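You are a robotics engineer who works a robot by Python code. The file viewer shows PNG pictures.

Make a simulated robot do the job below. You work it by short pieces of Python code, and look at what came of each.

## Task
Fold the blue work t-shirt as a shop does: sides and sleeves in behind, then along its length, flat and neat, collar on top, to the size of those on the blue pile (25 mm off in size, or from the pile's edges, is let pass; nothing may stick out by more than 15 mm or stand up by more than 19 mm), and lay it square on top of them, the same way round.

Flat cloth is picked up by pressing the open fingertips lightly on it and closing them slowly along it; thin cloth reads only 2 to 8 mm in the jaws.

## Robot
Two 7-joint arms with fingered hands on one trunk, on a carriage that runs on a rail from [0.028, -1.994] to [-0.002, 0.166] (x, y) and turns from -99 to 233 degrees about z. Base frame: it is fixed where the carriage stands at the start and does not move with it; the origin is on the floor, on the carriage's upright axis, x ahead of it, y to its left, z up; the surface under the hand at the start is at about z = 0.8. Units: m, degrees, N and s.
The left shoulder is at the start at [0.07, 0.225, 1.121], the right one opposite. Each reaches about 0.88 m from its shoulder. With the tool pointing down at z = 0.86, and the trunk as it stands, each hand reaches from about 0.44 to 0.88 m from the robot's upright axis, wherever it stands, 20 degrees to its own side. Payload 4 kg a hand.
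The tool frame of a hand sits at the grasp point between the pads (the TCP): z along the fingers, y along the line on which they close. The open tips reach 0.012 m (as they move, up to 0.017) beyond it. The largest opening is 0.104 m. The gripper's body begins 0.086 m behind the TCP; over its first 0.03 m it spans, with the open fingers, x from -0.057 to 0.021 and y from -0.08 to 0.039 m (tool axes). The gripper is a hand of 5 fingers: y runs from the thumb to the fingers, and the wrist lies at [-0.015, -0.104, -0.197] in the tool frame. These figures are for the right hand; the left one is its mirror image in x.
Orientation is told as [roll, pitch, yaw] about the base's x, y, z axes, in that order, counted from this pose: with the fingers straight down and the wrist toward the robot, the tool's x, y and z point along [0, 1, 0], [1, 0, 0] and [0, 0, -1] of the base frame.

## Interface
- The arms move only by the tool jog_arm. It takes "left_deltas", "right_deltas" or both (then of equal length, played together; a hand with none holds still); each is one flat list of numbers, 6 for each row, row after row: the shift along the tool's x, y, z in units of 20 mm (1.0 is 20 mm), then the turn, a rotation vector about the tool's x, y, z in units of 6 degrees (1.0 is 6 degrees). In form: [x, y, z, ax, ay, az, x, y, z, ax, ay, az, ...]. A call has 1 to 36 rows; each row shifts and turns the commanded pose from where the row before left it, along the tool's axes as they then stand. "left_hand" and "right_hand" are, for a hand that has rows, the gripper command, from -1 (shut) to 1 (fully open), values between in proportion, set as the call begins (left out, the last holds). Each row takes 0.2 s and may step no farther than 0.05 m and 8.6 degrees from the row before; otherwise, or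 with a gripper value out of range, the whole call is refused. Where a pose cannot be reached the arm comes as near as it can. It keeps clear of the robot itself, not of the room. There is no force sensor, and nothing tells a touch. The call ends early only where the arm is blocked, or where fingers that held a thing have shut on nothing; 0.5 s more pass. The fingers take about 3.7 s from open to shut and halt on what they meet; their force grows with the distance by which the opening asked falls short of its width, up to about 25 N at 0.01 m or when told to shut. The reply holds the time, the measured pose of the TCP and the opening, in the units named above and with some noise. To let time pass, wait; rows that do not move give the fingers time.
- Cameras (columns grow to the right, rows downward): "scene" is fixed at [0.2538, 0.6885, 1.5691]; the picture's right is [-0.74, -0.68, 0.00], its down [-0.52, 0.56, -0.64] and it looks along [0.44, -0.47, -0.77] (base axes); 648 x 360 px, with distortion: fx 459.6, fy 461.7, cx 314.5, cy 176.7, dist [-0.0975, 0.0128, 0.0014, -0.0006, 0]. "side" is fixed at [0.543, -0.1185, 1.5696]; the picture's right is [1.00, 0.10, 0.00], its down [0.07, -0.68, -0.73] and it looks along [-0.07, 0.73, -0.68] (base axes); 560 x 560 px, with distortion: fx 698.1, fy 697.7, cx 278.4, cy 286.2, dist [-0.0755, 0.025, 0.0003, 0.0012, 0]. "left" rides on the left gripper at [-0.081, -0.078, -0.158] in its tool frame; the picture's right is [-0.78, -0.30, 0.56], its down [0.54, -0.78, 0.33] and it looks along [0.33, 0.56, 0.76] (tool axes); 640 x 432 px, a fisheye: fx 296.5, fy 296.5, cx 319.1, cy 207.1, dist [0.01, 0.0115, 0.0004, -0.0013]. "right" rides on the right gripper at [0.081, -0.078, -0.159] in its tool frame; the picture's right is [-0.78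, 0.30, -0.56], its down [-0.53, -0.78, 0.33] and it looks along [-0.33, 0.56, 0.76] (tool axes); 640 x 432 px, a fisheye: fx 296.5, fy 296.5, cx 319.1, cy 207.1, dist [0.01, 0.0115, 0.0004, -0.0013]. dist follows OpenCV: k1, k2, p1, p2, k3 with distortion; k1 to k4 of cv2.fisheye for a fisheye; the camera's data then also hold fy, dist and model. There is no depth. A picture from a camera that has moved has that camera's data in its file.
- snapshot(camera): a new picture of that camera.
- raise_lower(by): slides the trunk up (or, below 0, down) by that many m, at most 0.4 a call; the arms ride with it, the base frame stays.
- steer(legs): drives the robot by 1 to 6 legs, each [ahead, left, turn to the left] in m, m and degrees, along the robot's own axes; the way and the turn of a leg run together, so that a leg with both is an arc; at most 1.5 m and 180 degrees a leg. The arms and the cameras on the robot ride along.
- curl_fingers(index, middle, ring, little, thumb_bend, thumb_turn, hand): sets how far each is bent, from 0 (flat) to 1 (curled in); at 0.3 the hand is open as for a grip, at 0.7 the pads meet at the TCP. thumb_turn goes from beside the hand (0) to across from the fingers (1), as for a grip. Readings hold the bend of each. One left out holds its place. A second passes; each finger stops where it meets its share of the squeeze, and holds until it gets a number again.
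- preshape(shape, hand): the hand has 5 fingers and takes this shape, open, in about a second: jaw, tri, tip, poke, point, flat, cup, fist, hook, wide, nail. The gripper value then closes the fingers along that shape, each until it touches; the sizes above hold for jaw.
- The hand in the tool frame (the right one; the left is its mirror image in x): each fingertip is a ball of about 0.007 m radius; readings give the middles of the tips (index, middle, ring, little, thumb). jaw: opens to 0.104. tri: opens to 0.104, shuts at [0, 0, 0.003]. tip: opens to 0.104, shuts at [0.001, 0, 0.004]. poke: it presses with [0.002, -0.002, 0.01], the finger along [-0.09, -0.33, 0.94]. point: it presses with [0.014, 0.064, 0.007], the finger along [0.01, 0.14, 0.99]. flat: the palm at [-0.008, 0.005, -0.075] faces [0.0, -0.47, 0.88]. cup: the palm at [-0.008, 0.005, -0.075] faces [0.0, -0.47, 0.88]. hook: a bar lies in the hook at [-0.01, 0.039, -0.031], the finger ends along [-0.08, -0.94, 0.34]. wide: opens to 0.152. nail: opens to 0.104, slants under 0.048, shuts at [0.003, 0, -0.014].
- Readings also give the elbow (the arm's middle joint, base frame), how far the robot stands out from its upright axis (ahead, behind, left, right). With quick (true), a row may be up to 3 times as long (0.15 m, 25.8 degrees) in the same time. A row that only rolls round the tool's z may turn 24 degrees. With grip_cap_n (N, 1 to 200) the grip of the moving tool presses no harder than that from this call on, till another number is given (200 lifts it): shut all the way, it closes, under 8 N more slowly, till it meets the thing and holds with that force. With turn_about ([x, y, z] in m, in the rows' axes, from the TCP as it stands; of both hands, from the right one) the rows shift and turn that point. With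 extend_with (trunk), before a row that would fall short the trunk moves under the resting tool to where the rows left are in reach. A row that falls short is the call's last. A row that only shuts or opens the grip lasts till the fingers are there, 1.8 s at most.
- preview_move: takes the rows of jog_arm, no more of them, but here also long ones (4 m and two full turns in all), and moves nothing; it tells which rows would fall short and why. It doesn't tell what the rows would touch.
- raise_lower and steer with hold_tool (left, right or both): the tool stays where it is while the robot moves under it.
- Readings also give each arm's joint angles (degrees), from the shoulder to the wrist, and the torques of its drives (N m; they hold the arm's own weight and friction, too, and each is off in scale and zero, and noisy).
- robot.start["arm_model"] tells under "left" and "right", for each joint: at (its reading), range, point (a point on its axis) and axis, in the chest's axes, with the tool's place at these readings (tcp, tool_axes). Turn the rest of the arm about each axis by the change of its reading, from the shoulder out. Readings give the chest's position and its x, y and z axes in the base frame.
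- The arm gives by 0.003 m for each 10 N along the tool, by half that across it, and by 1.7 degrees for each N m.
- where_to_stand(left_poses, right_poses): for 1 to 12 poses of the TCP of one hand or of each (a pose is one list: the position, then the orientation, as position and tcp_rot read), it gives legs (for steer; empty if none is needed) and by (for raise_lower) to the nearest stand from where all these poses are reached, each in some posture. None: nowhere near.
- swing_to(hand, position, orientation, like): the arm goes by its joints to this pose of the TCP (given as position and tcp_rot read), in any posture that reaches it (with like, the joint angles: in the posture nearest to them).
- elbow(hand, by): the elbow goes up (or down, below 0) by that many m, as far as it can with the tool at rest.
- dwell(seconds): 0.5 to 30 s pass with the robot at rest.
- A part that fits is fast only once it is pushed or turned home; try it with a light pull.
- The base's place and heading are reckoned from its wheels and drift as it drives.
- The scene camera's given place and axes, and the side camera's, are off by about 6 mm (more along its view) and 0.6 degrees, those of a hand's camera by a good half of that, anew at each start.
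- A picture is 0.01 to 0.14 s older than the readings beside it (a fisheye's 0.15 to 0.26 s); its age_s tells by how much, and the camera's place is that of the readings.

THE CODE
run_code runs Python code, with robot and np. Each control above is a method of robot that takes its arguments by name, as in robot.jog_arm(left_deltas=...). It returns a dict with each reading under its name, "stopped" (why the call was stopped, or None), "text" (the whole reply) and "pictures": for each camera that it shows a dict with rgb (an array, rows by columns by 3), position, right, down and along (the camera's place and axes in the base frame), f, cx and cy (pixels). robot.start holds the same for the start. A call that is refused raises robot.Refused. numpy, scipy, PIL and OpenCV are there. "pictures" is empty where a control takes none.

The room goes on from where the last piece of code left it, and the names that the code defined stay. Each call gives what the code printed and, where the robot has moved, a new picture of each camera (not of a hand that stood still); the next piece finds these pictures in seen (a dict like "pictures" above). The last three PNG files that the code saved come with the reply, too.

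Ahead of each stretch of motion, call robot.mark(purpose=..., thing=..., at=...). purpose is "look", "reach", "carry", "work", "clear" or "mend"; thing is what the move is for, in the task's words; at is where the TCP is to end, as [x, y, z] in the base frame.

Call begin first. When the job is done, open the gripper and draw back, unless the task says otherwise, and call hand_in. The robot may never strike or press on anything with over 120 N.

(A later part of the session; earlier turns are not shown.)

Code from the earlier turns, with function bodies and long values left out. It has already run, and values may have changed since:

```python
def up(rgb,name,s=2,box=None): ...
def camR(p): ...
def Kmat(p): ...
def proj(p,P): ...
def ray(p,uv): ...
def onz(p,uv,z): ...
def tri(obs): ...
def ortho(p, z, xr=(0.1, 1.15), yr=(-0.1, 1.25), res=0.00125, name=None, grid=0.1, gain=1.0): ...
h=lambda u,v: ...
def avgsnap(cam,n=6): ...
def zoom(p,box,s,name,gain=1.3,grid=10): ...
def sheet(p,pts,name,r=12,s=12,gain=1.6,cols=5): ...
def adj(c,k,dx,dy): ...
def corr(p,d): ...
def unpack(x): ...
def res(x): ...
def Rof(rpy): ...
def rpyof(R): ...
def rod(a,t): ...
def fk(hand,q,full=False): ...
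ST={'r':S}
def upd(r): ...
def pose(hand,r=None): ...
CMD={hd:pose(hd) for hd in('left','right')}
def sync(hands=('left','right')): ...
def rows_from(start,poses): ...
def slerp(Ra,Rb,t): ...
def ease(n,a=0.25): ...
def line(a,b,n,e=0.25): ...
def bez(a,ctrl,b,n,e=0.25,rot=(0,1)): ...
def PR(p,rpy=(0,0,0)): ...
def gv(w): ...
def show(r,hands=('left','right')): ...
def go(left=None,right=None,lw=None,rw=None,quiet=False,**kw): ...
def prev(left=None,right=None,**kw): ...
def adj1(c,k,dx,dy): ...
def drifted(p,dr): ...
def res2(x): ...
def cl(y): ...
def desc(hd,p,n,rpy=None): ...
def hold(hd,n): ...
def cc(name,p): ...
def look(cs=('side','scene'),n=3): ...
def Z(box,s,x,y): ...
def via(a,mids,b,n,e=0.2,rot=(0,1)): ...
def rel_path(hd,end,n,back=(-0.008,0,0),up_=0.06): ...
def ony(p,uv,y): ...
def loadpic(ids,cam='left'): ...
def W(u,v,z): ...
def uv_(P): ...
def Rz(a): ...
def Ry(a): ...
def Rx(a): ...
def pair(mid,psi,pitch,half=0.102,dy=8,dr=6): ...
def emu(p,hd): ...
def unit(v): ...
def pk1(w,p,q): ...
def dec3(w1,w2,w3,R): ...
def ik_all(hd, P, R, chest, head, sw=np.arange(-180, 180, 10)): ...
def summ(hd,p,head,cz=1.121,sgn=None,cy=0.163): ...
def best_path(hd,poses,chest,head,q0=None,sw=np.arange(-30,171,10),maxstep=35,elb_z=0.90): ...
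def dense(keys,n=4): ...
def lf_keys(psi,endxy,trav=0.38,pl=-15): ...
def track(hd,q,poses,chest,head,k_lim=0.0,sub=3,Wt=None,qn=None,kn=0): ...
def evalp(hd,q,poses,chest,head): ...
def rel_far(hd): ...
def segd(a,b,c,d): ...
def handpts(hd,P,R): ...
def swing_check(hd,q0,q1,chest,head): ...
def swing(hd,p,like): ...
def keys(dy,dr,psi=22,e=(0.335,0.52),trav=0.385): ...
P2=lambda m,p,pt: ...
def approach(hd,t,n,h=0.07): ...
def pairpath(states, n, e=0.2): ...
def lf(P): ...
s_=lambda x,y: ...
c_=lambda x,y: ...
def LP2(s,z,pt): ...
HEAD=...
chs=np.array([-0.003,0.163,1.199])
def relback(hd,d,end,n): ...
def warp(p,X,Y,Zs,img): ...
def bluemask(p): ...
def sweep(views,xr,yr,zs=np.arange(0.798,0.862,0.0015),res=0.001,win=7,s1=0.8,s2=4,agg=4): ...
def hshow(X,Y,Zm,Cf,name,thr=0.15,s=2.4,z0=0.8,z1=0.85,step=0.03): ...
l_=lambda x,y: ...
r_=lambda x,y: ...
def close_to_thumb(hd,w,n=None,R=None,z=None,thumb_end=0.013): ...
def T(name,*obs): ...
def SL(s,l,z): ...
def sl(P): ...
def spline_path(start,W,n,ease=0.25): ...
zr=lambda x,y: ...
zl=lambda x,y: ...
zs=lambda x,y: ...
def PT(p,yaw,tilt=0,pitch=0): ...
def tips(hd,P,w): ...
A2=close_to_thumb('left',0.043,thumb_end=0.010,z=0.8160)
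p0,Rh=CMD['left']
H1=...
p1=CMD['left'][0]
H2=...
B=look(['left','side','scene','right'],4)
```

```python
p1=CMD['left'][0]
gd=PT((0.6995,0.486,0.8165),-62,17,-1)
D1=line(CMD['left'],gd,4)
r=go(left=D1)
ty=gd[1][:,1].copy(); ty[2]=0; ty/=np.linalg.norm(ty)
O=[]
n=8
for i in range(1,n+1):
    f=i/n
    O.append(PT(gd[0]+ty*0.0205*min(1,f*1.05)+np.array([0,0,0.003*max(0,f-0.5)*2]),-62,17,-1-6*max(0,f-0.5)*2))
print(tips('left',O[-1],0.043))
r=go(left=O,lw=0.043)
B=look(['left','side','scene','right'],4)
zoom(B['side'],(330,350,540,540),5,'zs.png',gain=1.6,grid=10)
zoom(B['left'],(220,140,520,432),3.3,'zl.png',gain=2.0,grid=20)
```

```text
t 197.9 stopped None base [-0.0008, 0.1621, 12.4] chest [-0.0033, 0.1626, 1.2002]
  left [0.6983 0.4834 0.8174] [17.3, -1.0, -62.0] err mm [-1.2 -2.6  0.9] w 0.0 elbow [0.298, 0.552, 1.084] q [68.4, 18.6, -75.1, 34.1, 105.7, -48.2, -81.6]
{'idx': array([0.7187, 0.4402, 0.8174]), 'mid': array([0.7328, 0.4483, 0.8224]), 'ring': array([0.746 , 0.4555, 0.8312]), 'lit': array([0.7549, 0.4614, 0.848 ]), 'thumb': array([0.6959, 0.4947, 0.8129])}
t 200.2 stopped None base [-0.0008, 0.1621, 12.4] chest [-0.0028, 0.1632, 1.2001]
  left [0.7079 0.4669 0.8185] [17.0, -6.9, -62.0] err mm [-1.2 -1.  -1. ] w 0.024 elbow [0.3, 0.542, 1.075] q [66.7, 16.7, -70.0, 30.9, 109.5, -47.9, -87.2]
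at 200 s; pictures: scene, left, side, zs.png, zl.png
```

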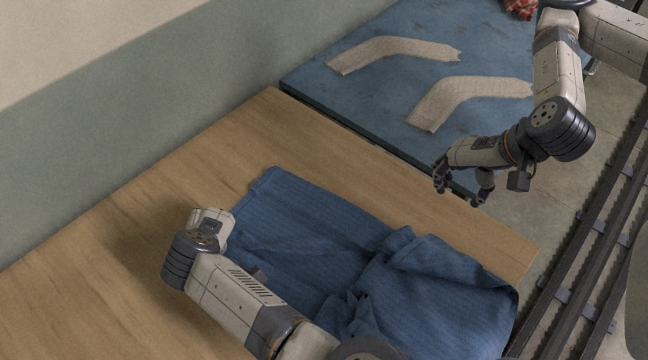

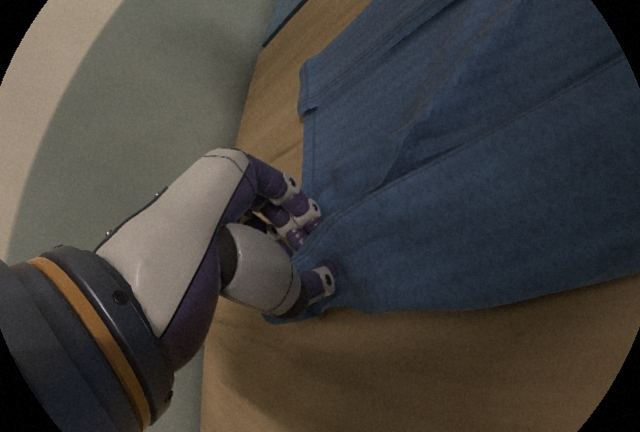

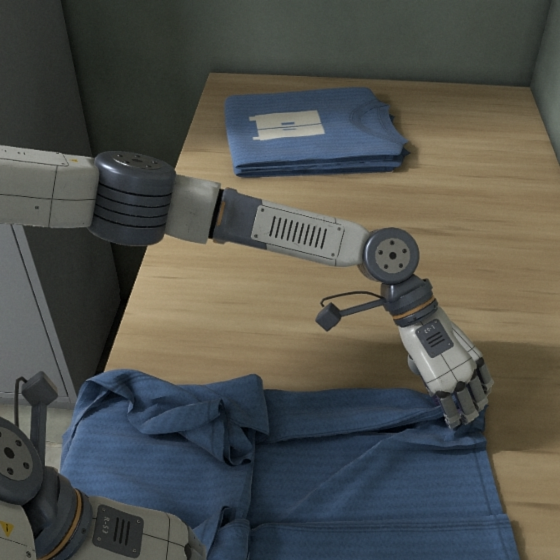

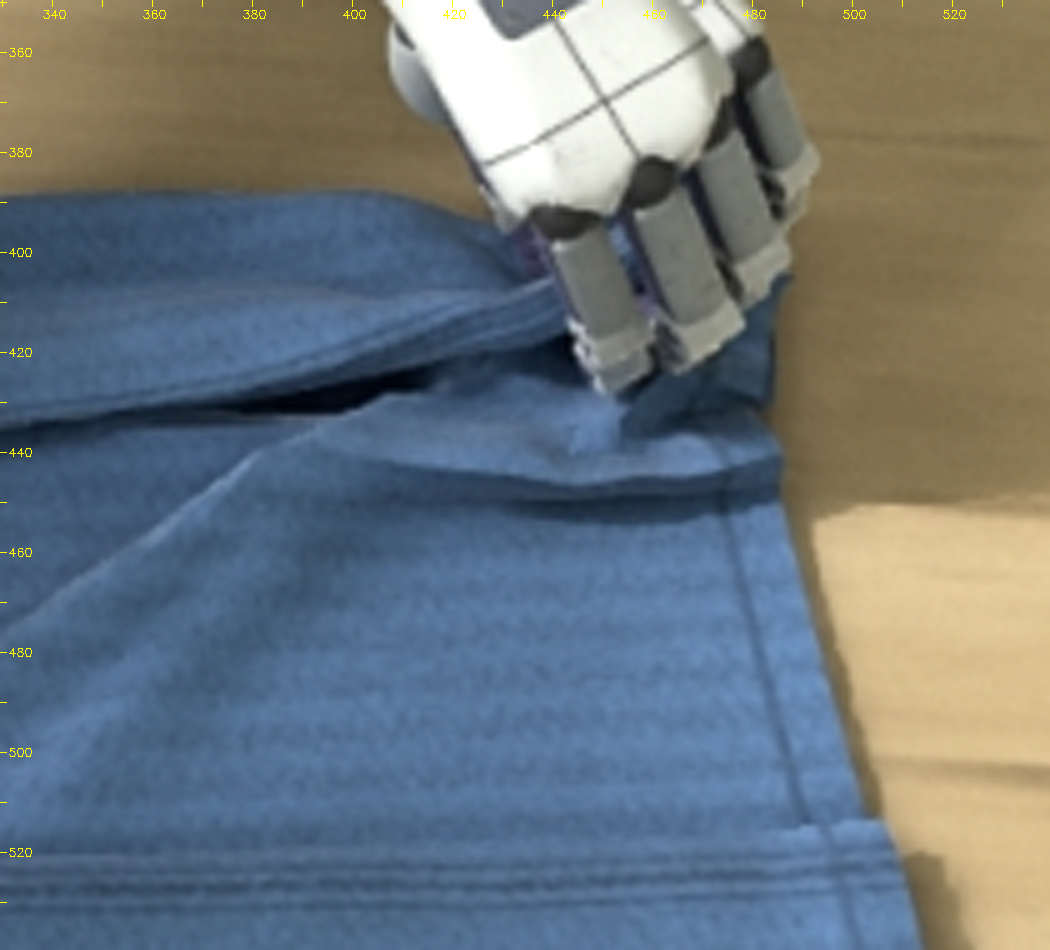

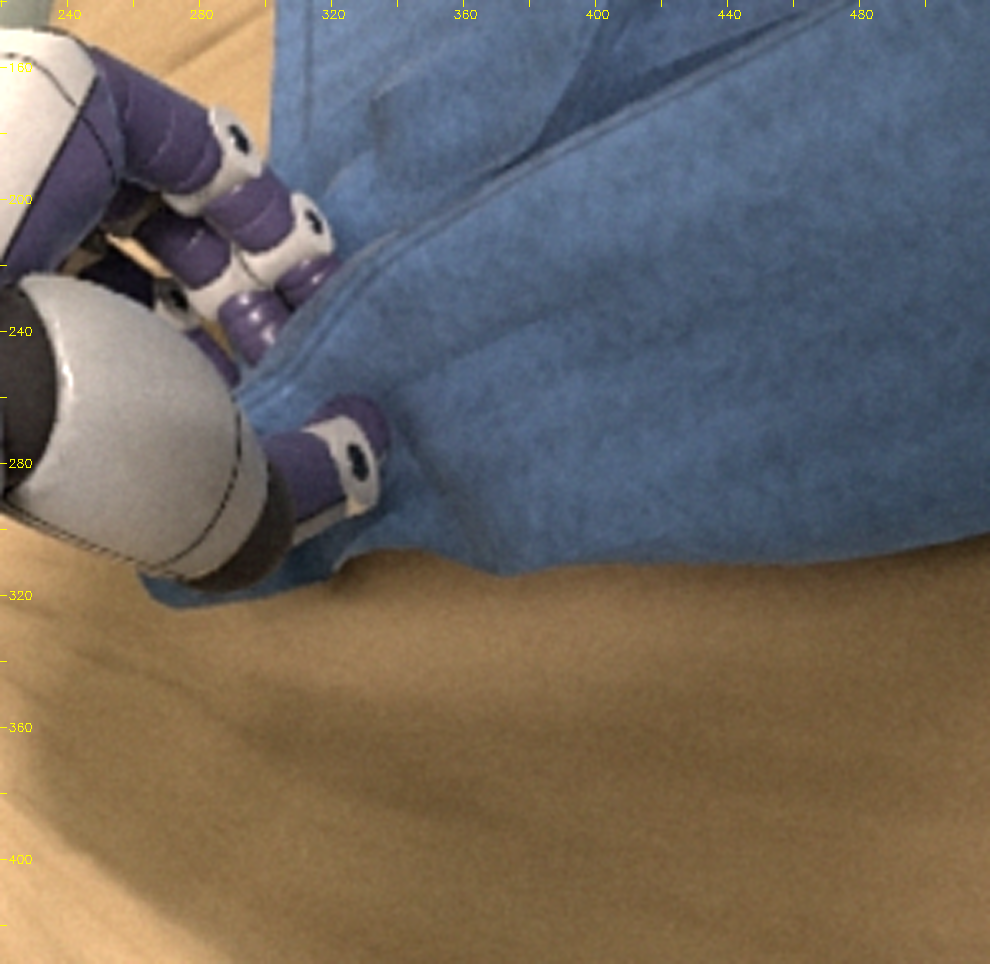

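```python
print(r['left_fingertips'], r['left_bend'])
a=CMD['left']
U1=line(a,PT(a[0]+np.array([0.0,0.0,0.035]),-62,17,-3),4)
r=go(left=U1,lw=0.043)
B=look(['left','side','scene','right'],5)
zoom(B['side'],(330,350,540,540),5,'zs.png',gain=1.6,grid=10)
zoom(B['left'],(220,140,520,432),3.3,'zl.png',gain=2.0,grid=20)
X,Y,Zm,Cf=sweep([B['left'],B['side']],(0.58,0.79),(0.33,0.55),zs=np.arange(0.795,0.85,0.001),res=0.0008,win=7,agg=4)
hshow(X,Y,Zm,Cf,'h.png',s=4,z0=0.795,z1=0.845,step=0.012)
```

```text
[[-0.0063, 0.0192, 0.0026], [0.011, 0.0161, 0.003], [0.0268, 0.0155, 0.0001], [0.0428, 0.0173, -0.0127], [-0.0012, -0.0124, 0.0008]] [0.62, 0.64, 0.64, 0.64, 0.62, 1.0]
t 201.7 stopped None base [-0.0008, 0.1621, 12.4] chest [-0.0026, 0.163, 1.2]
  left [0.7079 0.4663 0.854 ] [17.2, -2.8, -62.1] err mm [-1.2 -1.6 -0.5] w 0.0422 elbow [0.301, 0.558, 1.1] q [71.5, 19.6, -77.0, 38.2, 106.6, -48.4, -76.8]
at 202 s; pictures: scene, left, side, zs.png, zl.png, h.png
```

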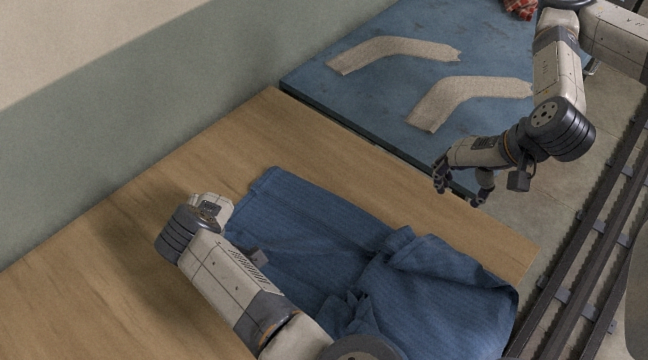

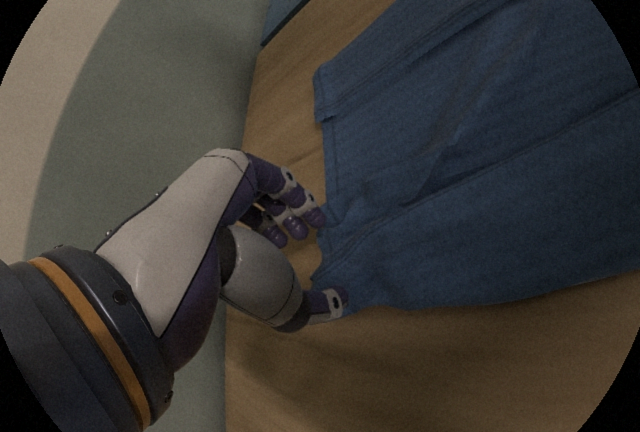

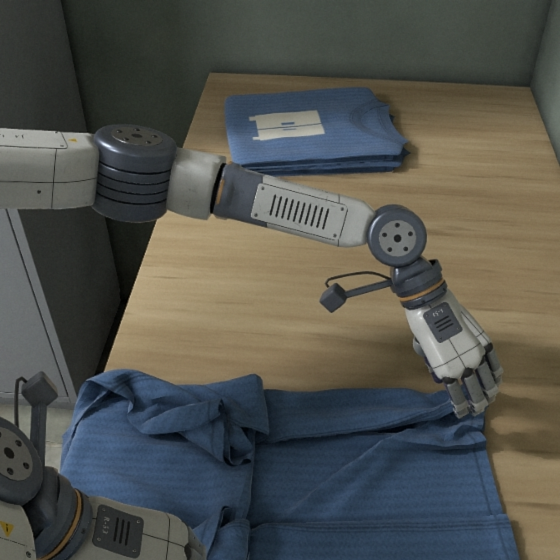

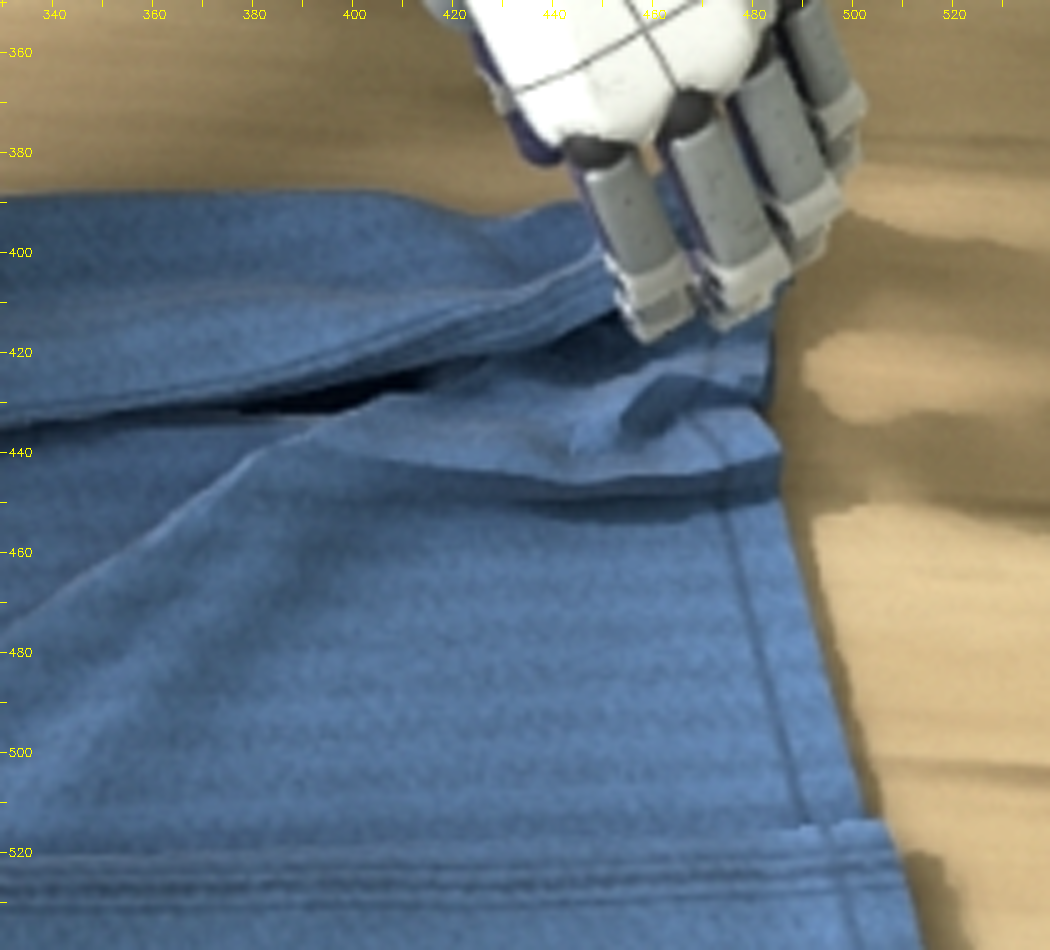

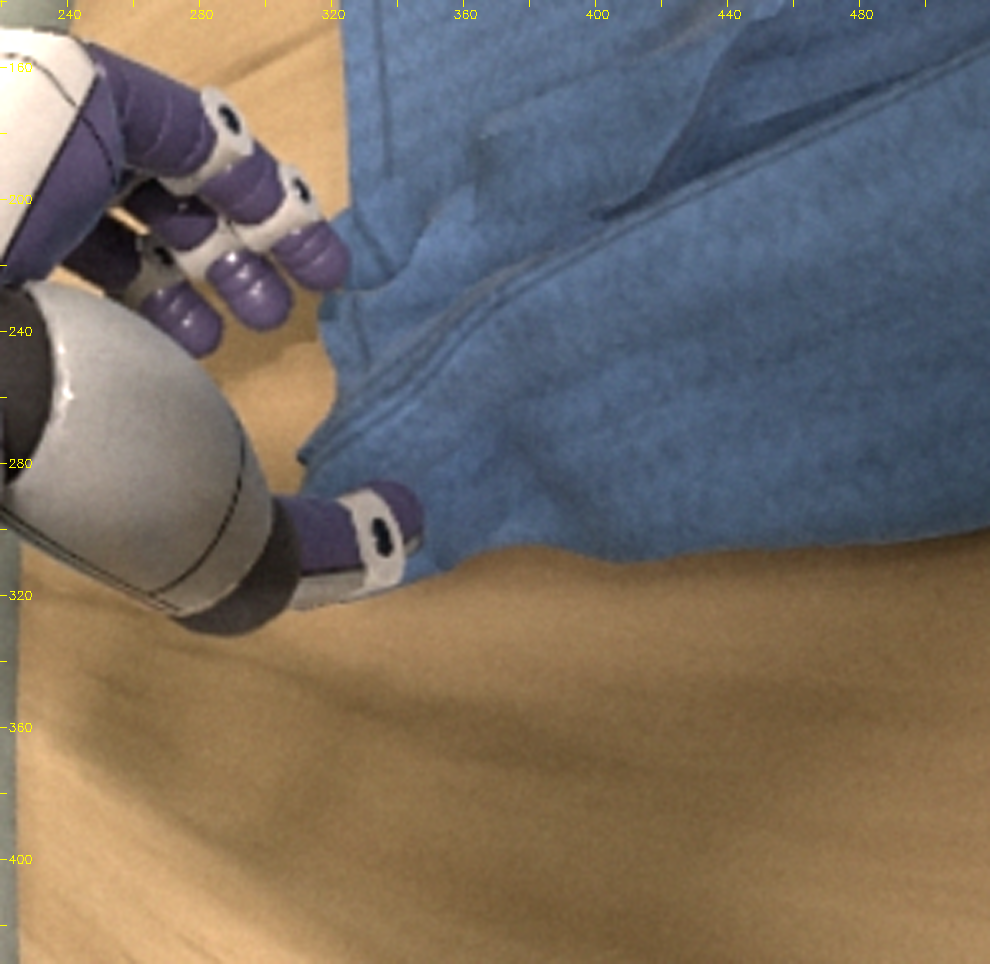

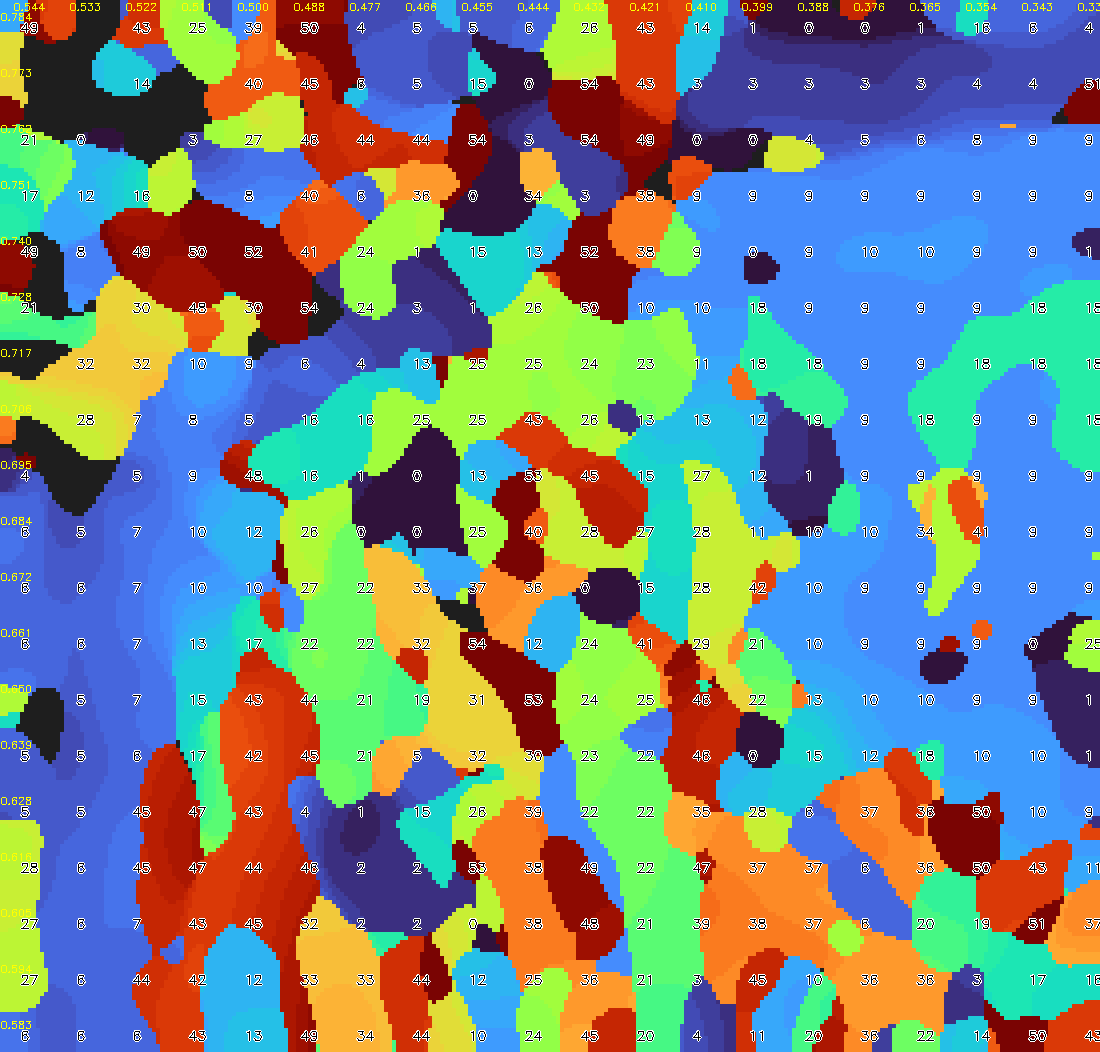

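```python
def curve3(pa,ca,pb,cb,zr=(0.795,0.90)):
    # for each point of polyline ca (camera pa) find the height where it falls on polyline cb (camera pb)
    cb=np.array(cb,float); d=np.concatenate([np.linspace(cb[i],cb[i+1],40) for i in range(len(cb)-1)])
    out=[]
    for uv in ca:
        zs_=np.arange(zr[0],zr[1],0.0005); Ps=np.array([onz(pa,uv,z) for z in zs_]).reshape(-1,3)
        U_=np.array([np.ravel(proj(pb,P_)) for P_ in Ps])[:,:2]
        dist=np.min(np.linalg.norm(U_[:,None]-d[None],axis=2),axis=1); i=np.argmin(dist)
        out.append(np.append(Ps[i],dist[i]))
    return np.round(out,4)
zs=lambda x,y:(330+x/5,350+y/5)
zl=lambda x,y:(220+x/3.3,140+y/3.3)
sideC=[zs(*p) for p in ((100,405),(250,378),(370,340),(450,308),(520,292),(570,268),(600,252))]
leftC=[zl(*p) for p in ((985,48),(850,108),(700,178),(600,230),(520,277),(470,315),(420,360),(370,408),(320,450),(302,462))]
print(curve3(B['side'],sideC,B['left'],leftC))
T('flap corner',('left',zl(300,458)),('side',zs(792,280)))
T('hem pleat',('left',zl(335,218)),('side',zs(780,456)))
T('hem pleat2',('left',zl(320,312)),('side',zs(772,385)))
T('hem mid',('left',(317,123)),('side',zs(860,820)))
ortho(B['left'],0.82,(0.60,0.80),(0.36,0.56),res=0.00025,name='o2.png',grid=0.02,gain=2.0)
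```

```text
[[0.5873 0.4194 0.817  0.258 ]
 [0.6253 0.4282 0.822  0.3302]
 [0.6555 0.4382 0.829  0.2853]
 [0.6756 0.4467 0.834  0.2545]
 [0.6943 0.4545 0.833  0.3495]
 [0.7077 0.4632 0.8335 0.214 ]
 [0.7157 0.4685 0.8345 0.359 ]]
flap corner (array([0.77183422, 0.48153915, 0.8123222 ]), [0.0002, 0.0002])
hem pleat (array([0.75896988, 0.41838125, 0.81680037]), [0.0029, 0.0029])
hem pleat2 (array([0.76120727, 0.44282586, 0.81643788]), [0.0007, 0.0007])
hem mid (array([0.77170163, 0.32254692, 0.81229565]), [0.0011, 0.0011])
at 202 s; pictures: o2.png
```

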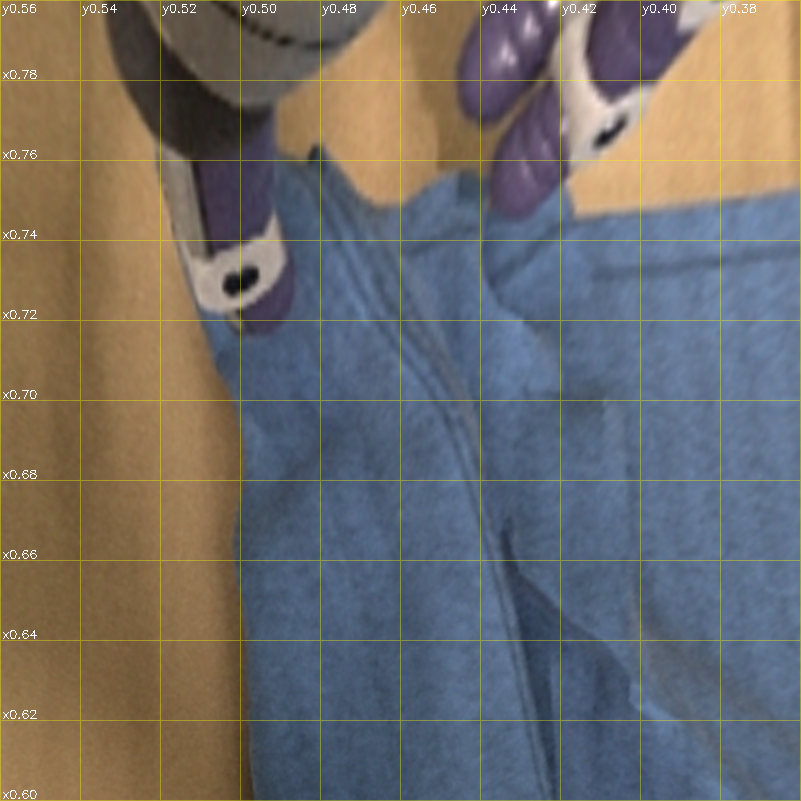

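```python
qL=np.array(ST['r']['left_joint angles'])
g=PT((0.7065,0.4595,0.8305),-60,17,-2)
print(tips('left',g,0.040))
A1=line(CMD['left'],g,3)
OUT=[PT((0.706,0.464,0.840),-59,17,-2),PT((0.704,0.478,0.855),-56,17,-3),PT((0.700,0.505,0.868),-51,17,-5),PT((0.695,0.538,0.870),-46,17,-8),PT((0.690,0.570,0.861),-42,17,-11),PT((0.686,0.592,0.847),-40,17,-13),PT((0.684,0.603,0.838),-39,17,-14)]
e=evalp('left',qL,A1+OUT,chs,HEAD); print(round(e[0],1),round(e[1],4),np.round(e[2][:,3]))
t=prev(A1+OUT,None); print(t)
if t.startswith('every'):
    r=go(left=A1,lw=0.038)
    r=go(left=hold('left',2),lw=0)
    print(r['left_fingertips'])
    r=go(left=OUT[:3])
    B=look(['left','side'],3)
    zoom(B['side'],(330,330,540,520),5,'zs.png',gain=1.6,grid=10)
```

```text
{'idx': array([0.7161, 0.4337, 0.8259]), 'mid': array([0.7301, 0.442 , 0.8308]), 'ring': array([0.7435, 0.4489, 0.8397]), 'lit': array([0.7529, 0.4538, 0.8565]), 'thumb': array([0.6928, 0.485 , 0.8266])}
41.4 0.0 [37. 38. 38. 40. 44. 49. 52. 51. 49. 47.]
every row is in reach
t 202.6 stopped None base [-0.0008, 0.1621, 12.4] chest [-0.0026, 0.163, 1.2]
  left [0.7052 0.4574 0.8295] [17.0, -2.1, -60.2] err mm [-1.3 -2.1 -1. ] w 0.0382 elbow [0.3, 0.552, 1.089] q [69.6, 18.5, -77.8, 38.4, 104.4, -45.4, -74.0]
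t 205.0 stopped None base [-0.0008, 0.1621, 12.4] chest [-0.0027, 0.1629, 1.2]
  left [0.7052 0.4574 0.83  ] [17.0, -2.1, -60.2] err mm [-1.3 -2.1 -0.5] w 0.0 elbow [0.3, 0.552, 1.09] q [69.6, 18.5, -77.8, 38.4, 104.4, -45.4, -74.1]
[[-0.0061, 0.0026, 0.0037], [0.0089, 0.0019, 0.0052], [0.0268, 0.0008, -0.0003], [0.0436, 0.0019, -0.0124], [0.0002, -0.0111, 0.0033]]
t 206.4 stopped None base [-0.0008, 0.1621, 12.4] chest [-0.0025, 0.1626, 1.2]
  left [0.6989 0.5031 0.8675] [17.1, -5.0, -51.2] err mm [-1.1 -1.9 -0.5] w 0.0 elbow [0.274, 0.6, 1.1039] q [71.1, 27.9, -78.3, 49.8, 100.2, -41.4, -60.1]
at 207 s; pictures: scene, left, side, zs.png
```

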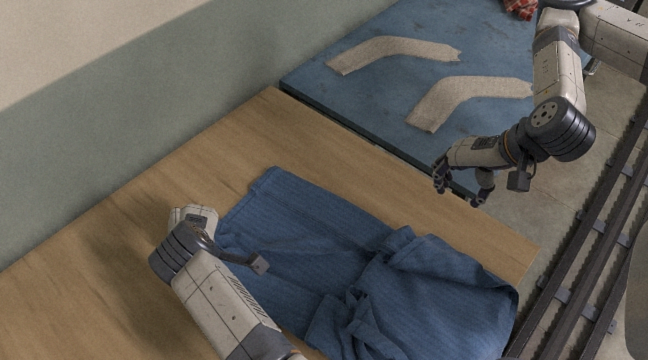

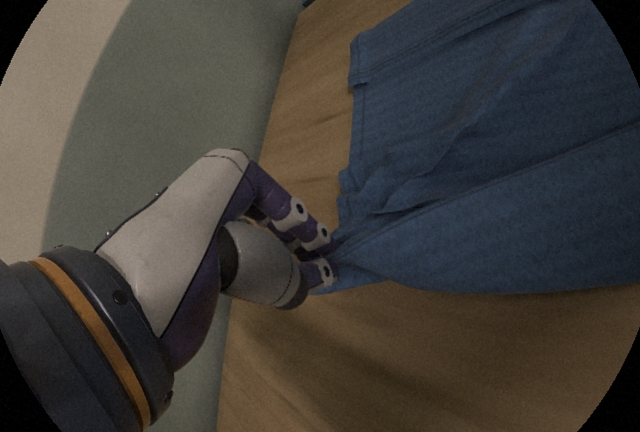

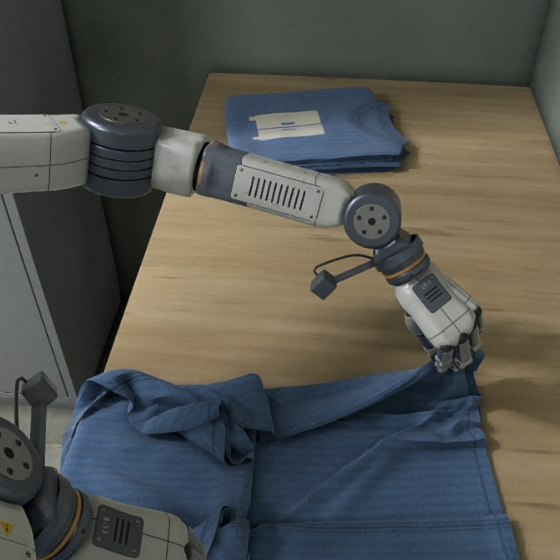

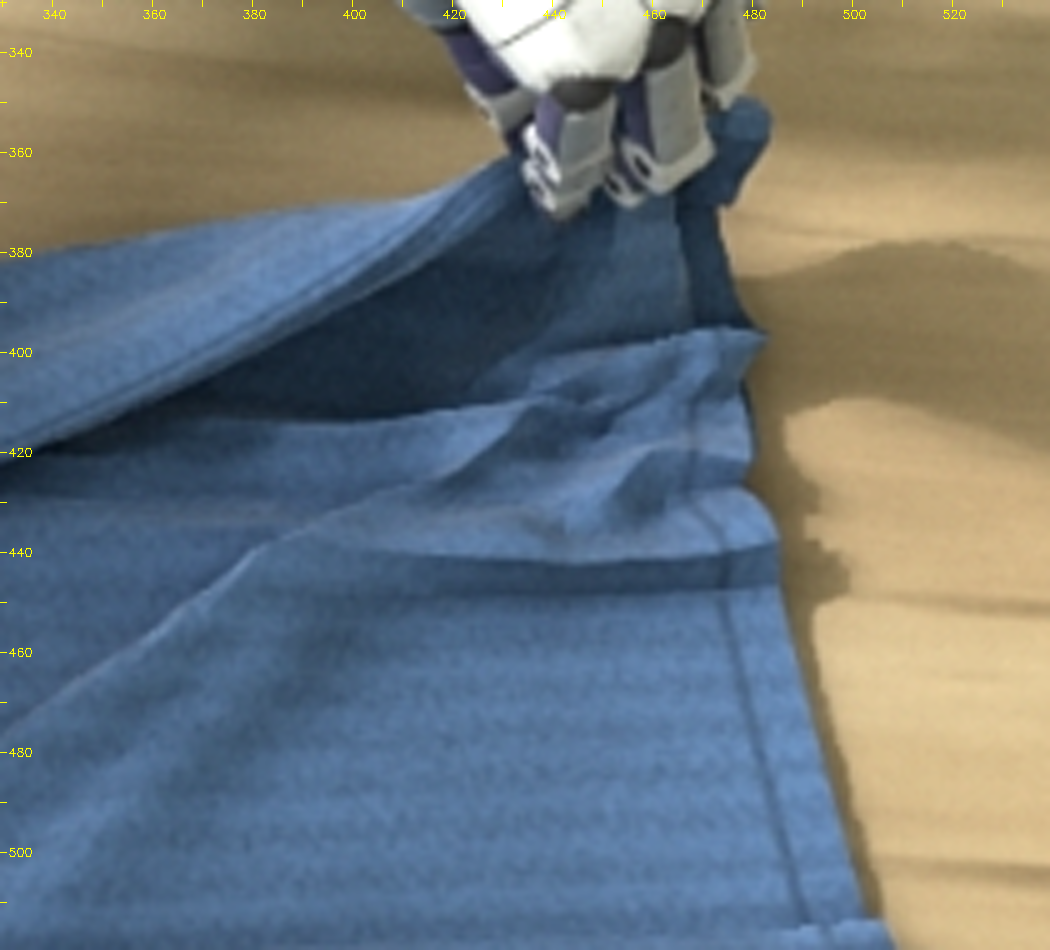

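```python
qR=np.array(ST['r']['right_joint angles'])
pin=PR((0.728,0.338,0.8118),(0,-8,24))
RP=bez(CMD['right'],[np.array([0.60,0.26,0.95]),np.array([0.728,0.338,0.90])],pin,16,rot=(0.0,0.8))
e=evalp('right',qR,RP,chs,HEAD); print(round(e[0],1),round(e[1],4),np.round(e[2][-1]))
t=prev(None,RP); print(t)
if t.startswith('every'):
    robot.mark(purpose='mend',thing='pleats at the hem of the blue work t-shirt',at=list(pin[0]))
    r=go(right=RP,rw=0.006)
    OUT2=OUT[3:]+[PT((0.684,0.609,0.834),-39,17,-14)]
    t=prev(OUT2,None); print(t)
    r=go(left=OUT2)
    B=look(['left','side','right'],3)
    zoom(B['side'],(300,290,560,520),4,'zs.png',gain=1.6,grid=10)
```

```text
16.8 0.0 [ 72.   3. -96.  45.  45. -38.  55.]
every row is in reach
t 210.3 stopped None base [-0.0008, 0.1621, 12.4] chest [-0.0034, 0.1626, 1.1993]
  right [0.7278 0.338  0.8143] [0.2, -8.1, 24.2] err mm [-0.2  0.   2.5] w 0.0075 elbow [0.43, 0.028, 1.093] q [72.1, 3.4, -95.8, 45.2, 44.6, -38.4, 54.7]
every row is in reach
t 212.4 stopped None base [-0.0008, 0.1621, 12.4] chest [-0.0033, 0.1625, 1.1992]
  left [0.6826 0.608  0.8335] [16.9, -14.0, -39.0] err mm [-1.4 -1.  -0.5] w 0.0 elbow [0.232, 0.628, 1.07] q [61.9, 34.9, -68.1, 45.8, 109.5, -33.7, -71.0]
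at 214 s; pictures: scene, right, left, side, zs.png
```

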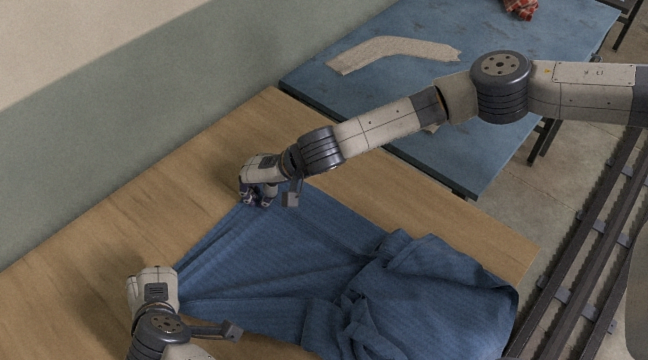

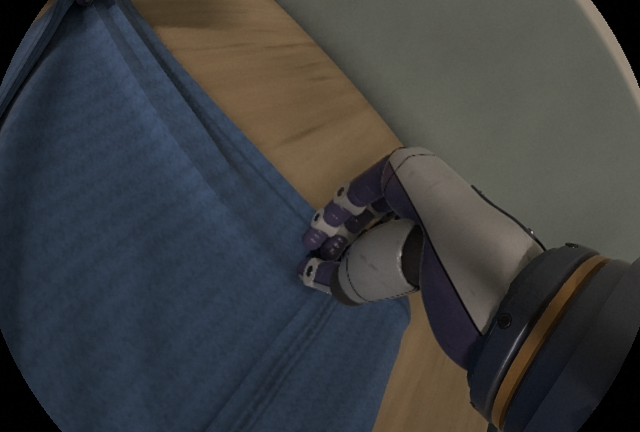

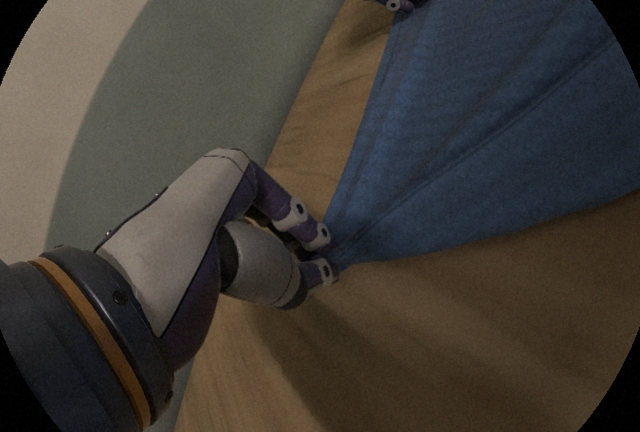

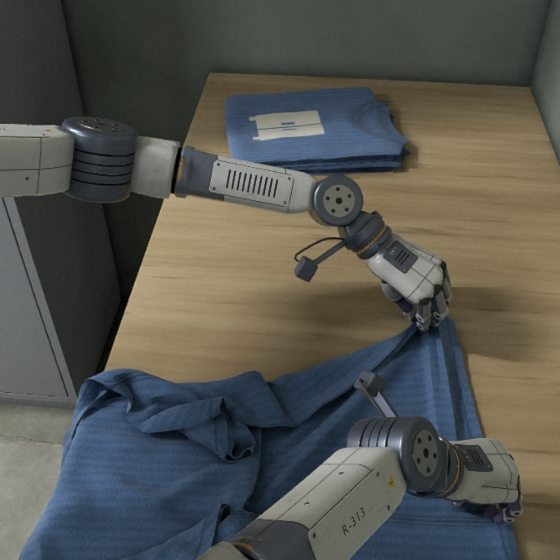

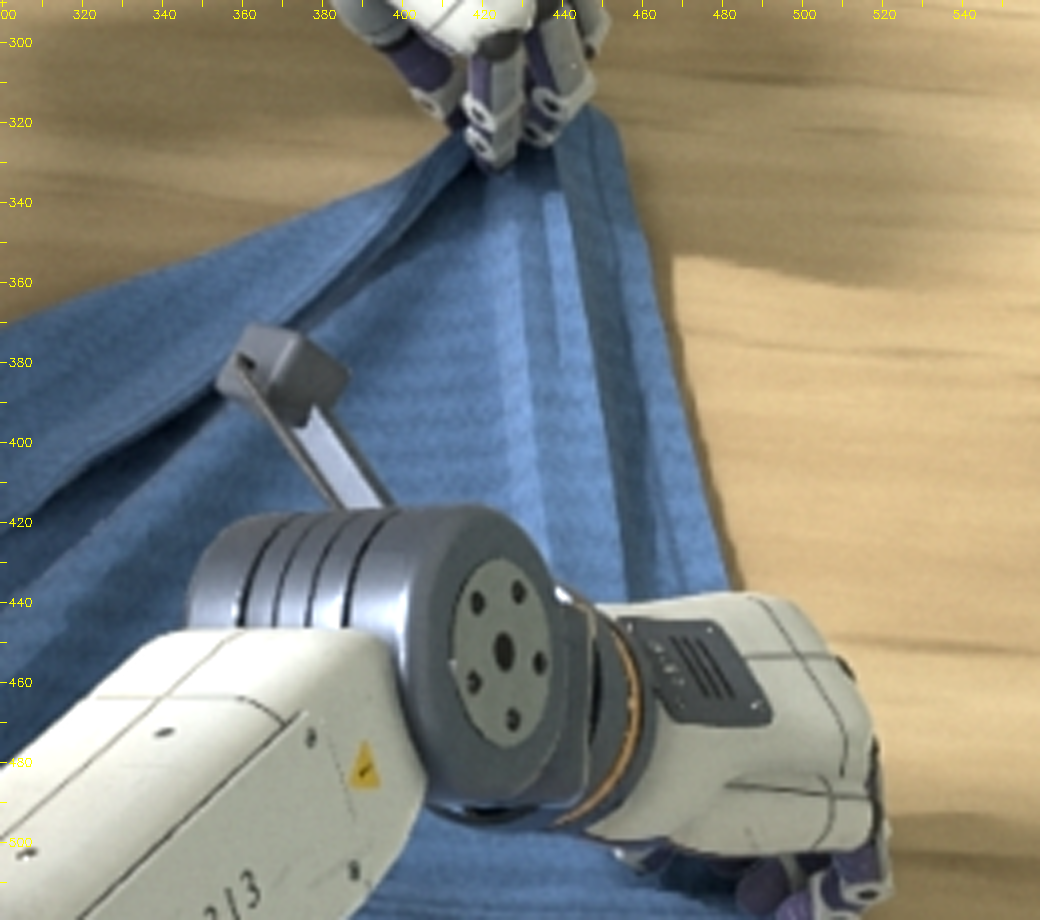

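```python
qL=np.array(ST['r']['left_joint angles']); qR=np.array(ST['r']['right_joint angles'])
IN=[PT((0.685,0.603,0.845),-40,17,-13),PT((0.688,0.590,0.861),-42,17,-12),PT((0.692,0.567,0.876),-45,17,-10),PT((0.696,0.538,0.884),-48,17,-8),PT((0.701,0.507,0.883),-52,17,-6),PT((0.706,0.478,0.873),-55,17,-4),PT((0.710,0.454,0.857),-58,17,-3),PT((0.712,0.438,0.842),-60,17,-2),PT((0.714,0.428,0.830),-61,17,-2),PT((0.715,0.424,0.8235),-62,17,-2)]
RU=hold('right',4)+bez(CMD['right'],[np.array([0.728,0.335,0.87])],PR((0.66,0.245,0.915),(0,-4,18)),6)
for hd,q,P_ in (('left',qL,IN),('right',qR,RU)):
    e=evalp(hd,q,P_,chs,HEAD); print(hd,round(e[0],1),round(e[1],4),np.round(e[2][:,3]))
t=prev(IN,RU); print(t)
if t.startswith('every'):
    robot.mark(purpose='mend',thing='left side flap at the hem of the blue work t-shirt',at=list(IN[-1][0]))
    r=go(left=IN,right=RU)
    B=look(['left','side','right','scene'],3)
    zoom(B['side'],(300,340,560,560),4,'zs.png',gain=1.6,grid=10)
    ortho(B['left'],0.808,(0.50,0.80),(0.30,0.60),res=0.00035,name='o2.png',grid=0.02,gain=2.0)
    ortho(B['right'],0.808,(0.50,0.82),(0.20,0.56),res=0.00035,name='o1.png',grid=0.02,gain=2.0)
```

```text
left 36.1 0.0 [47. 49. 50. 51. 50. 47. 43. 39. 36. 33.]
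right 26.1 0.0 [45. 45. 45. 45. 48. 57. 67. 75. 83. 87.]
every row is in reach
t 216.7 stopped None base [-0.0008, 0.1621, 12.4] chest [-0.0028, 0.163, 1.1993]
  left [0.7144 0.4226 0.8226] [16.9, -1.9, -61.9] err mm [-0.6 -1.4 -0.9] w 0.0 elbow [0.313, 0.523, 1.086] q [69.5, 13.1, -77.3, 33.6, 103.8, -45.5, -75.4]
  right [0.6604 0.245  0.9147] [0.0, -4.1, 18.0] err mm [ 0.4  0.  -0.3] w 0.0058 elbow [0.445, -0.104, 1.151] q [81.5, 26.3, -94.0, 86.9, 44.6, -61.8, 68.3]
at 217 s; pictures: scene, right, left, side, zs.png, o2.png, o1.png
```

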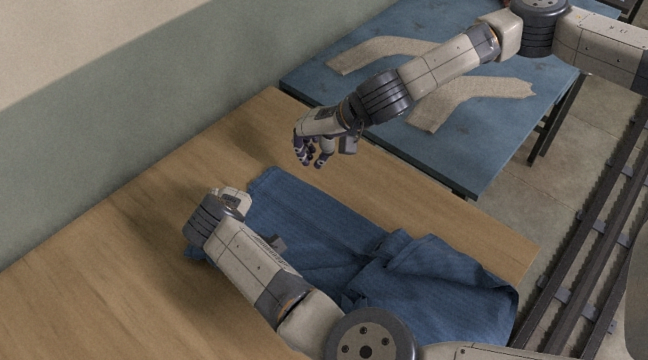

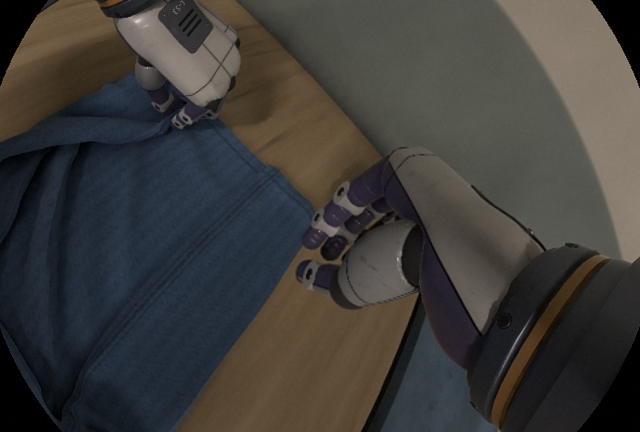

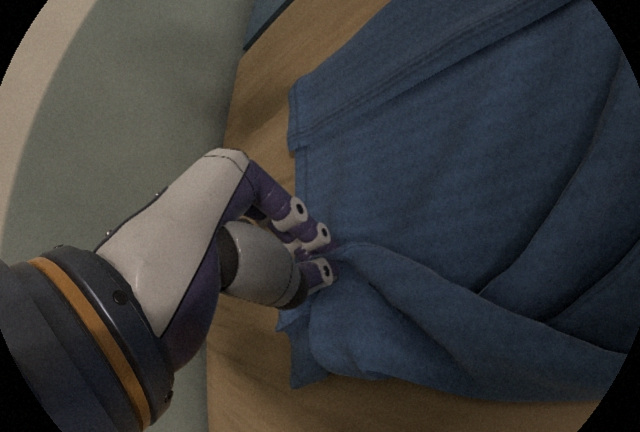

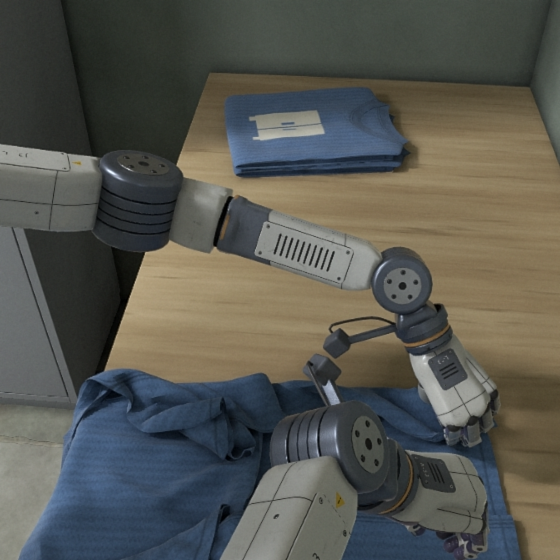

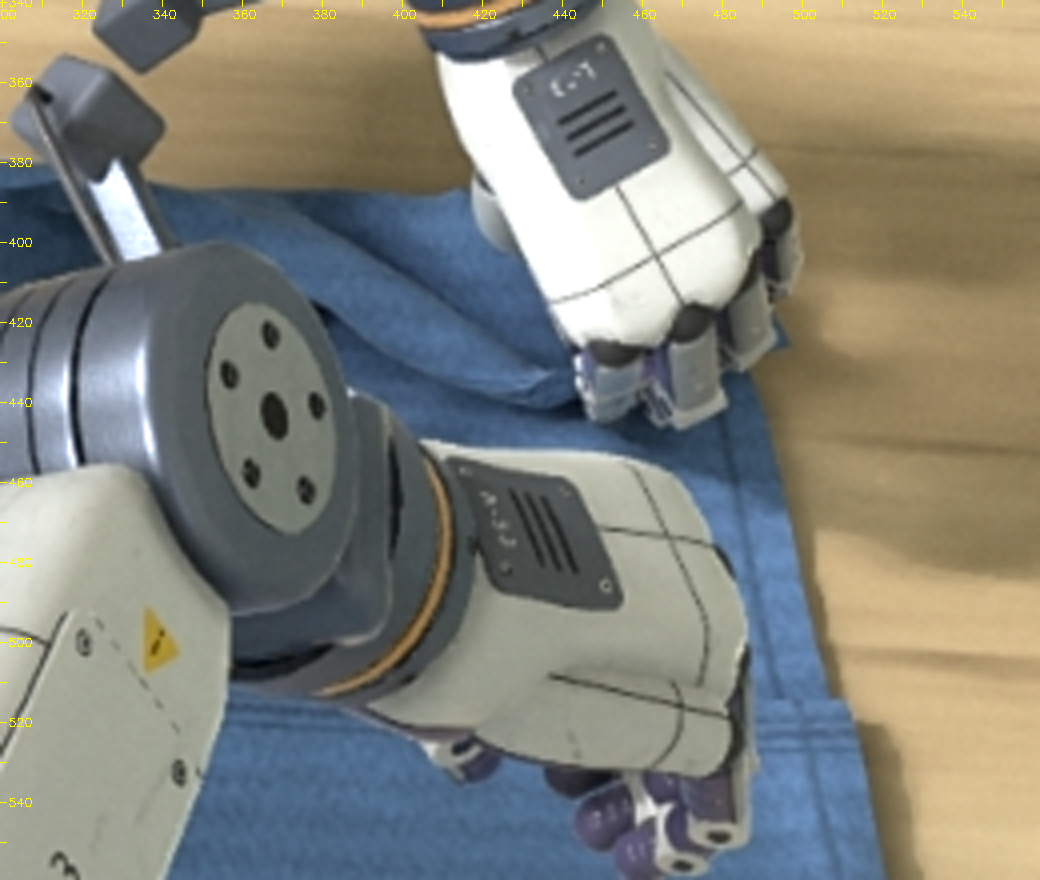

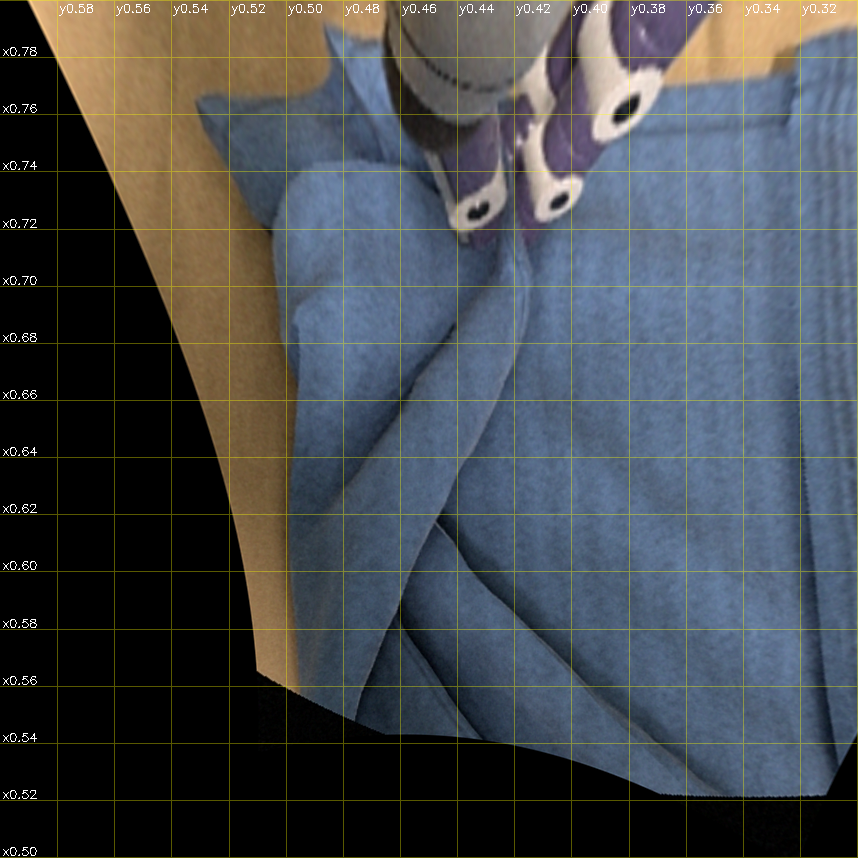

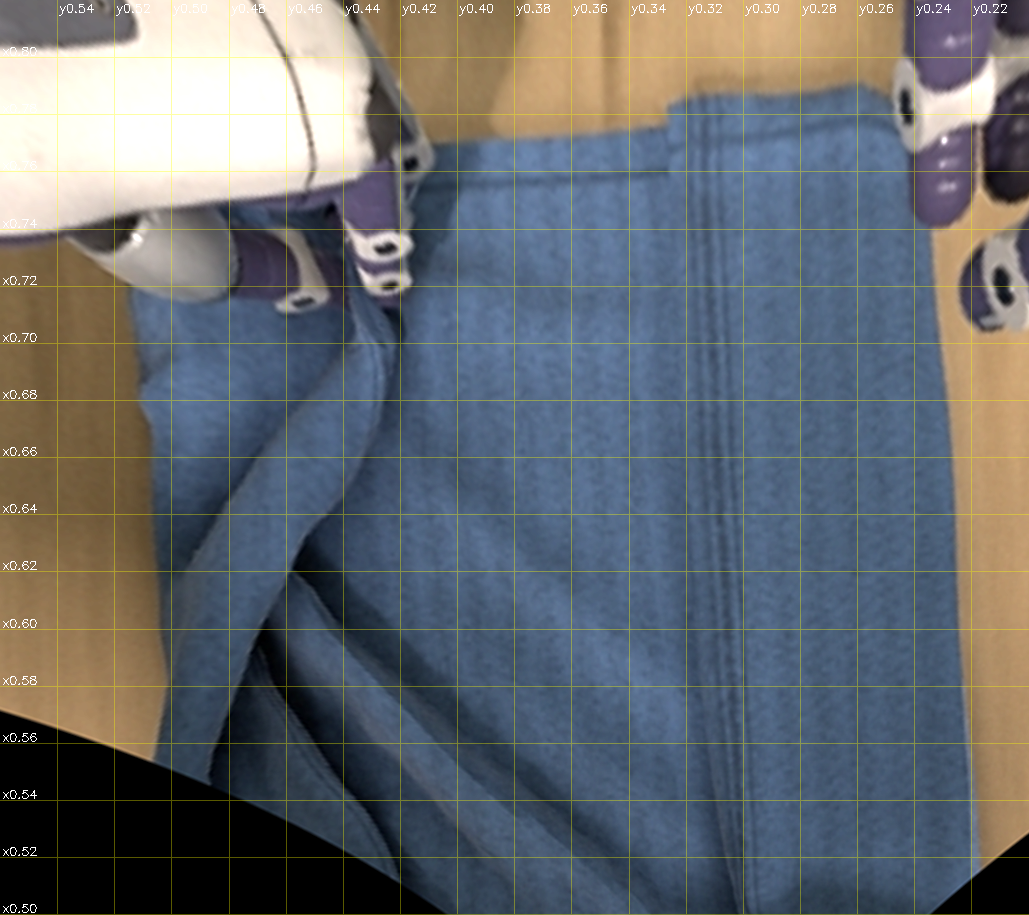

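```python
B=look(['left','side','right','scene'],6)
zoom(B['scene'],(160,170,440,360),4,'zc.png',gain=1.7,grid=20)
zoom(B['left'],(240,200,640,432),3,'zl.png',gain=2.2,grid=20)
zoom(B['right'],(0,20,300,432),2.6,'zr.png',gain=2.2,grid=20)
```

```text
at 217 s; pictures: zc.png, zl.png, zr.png
```

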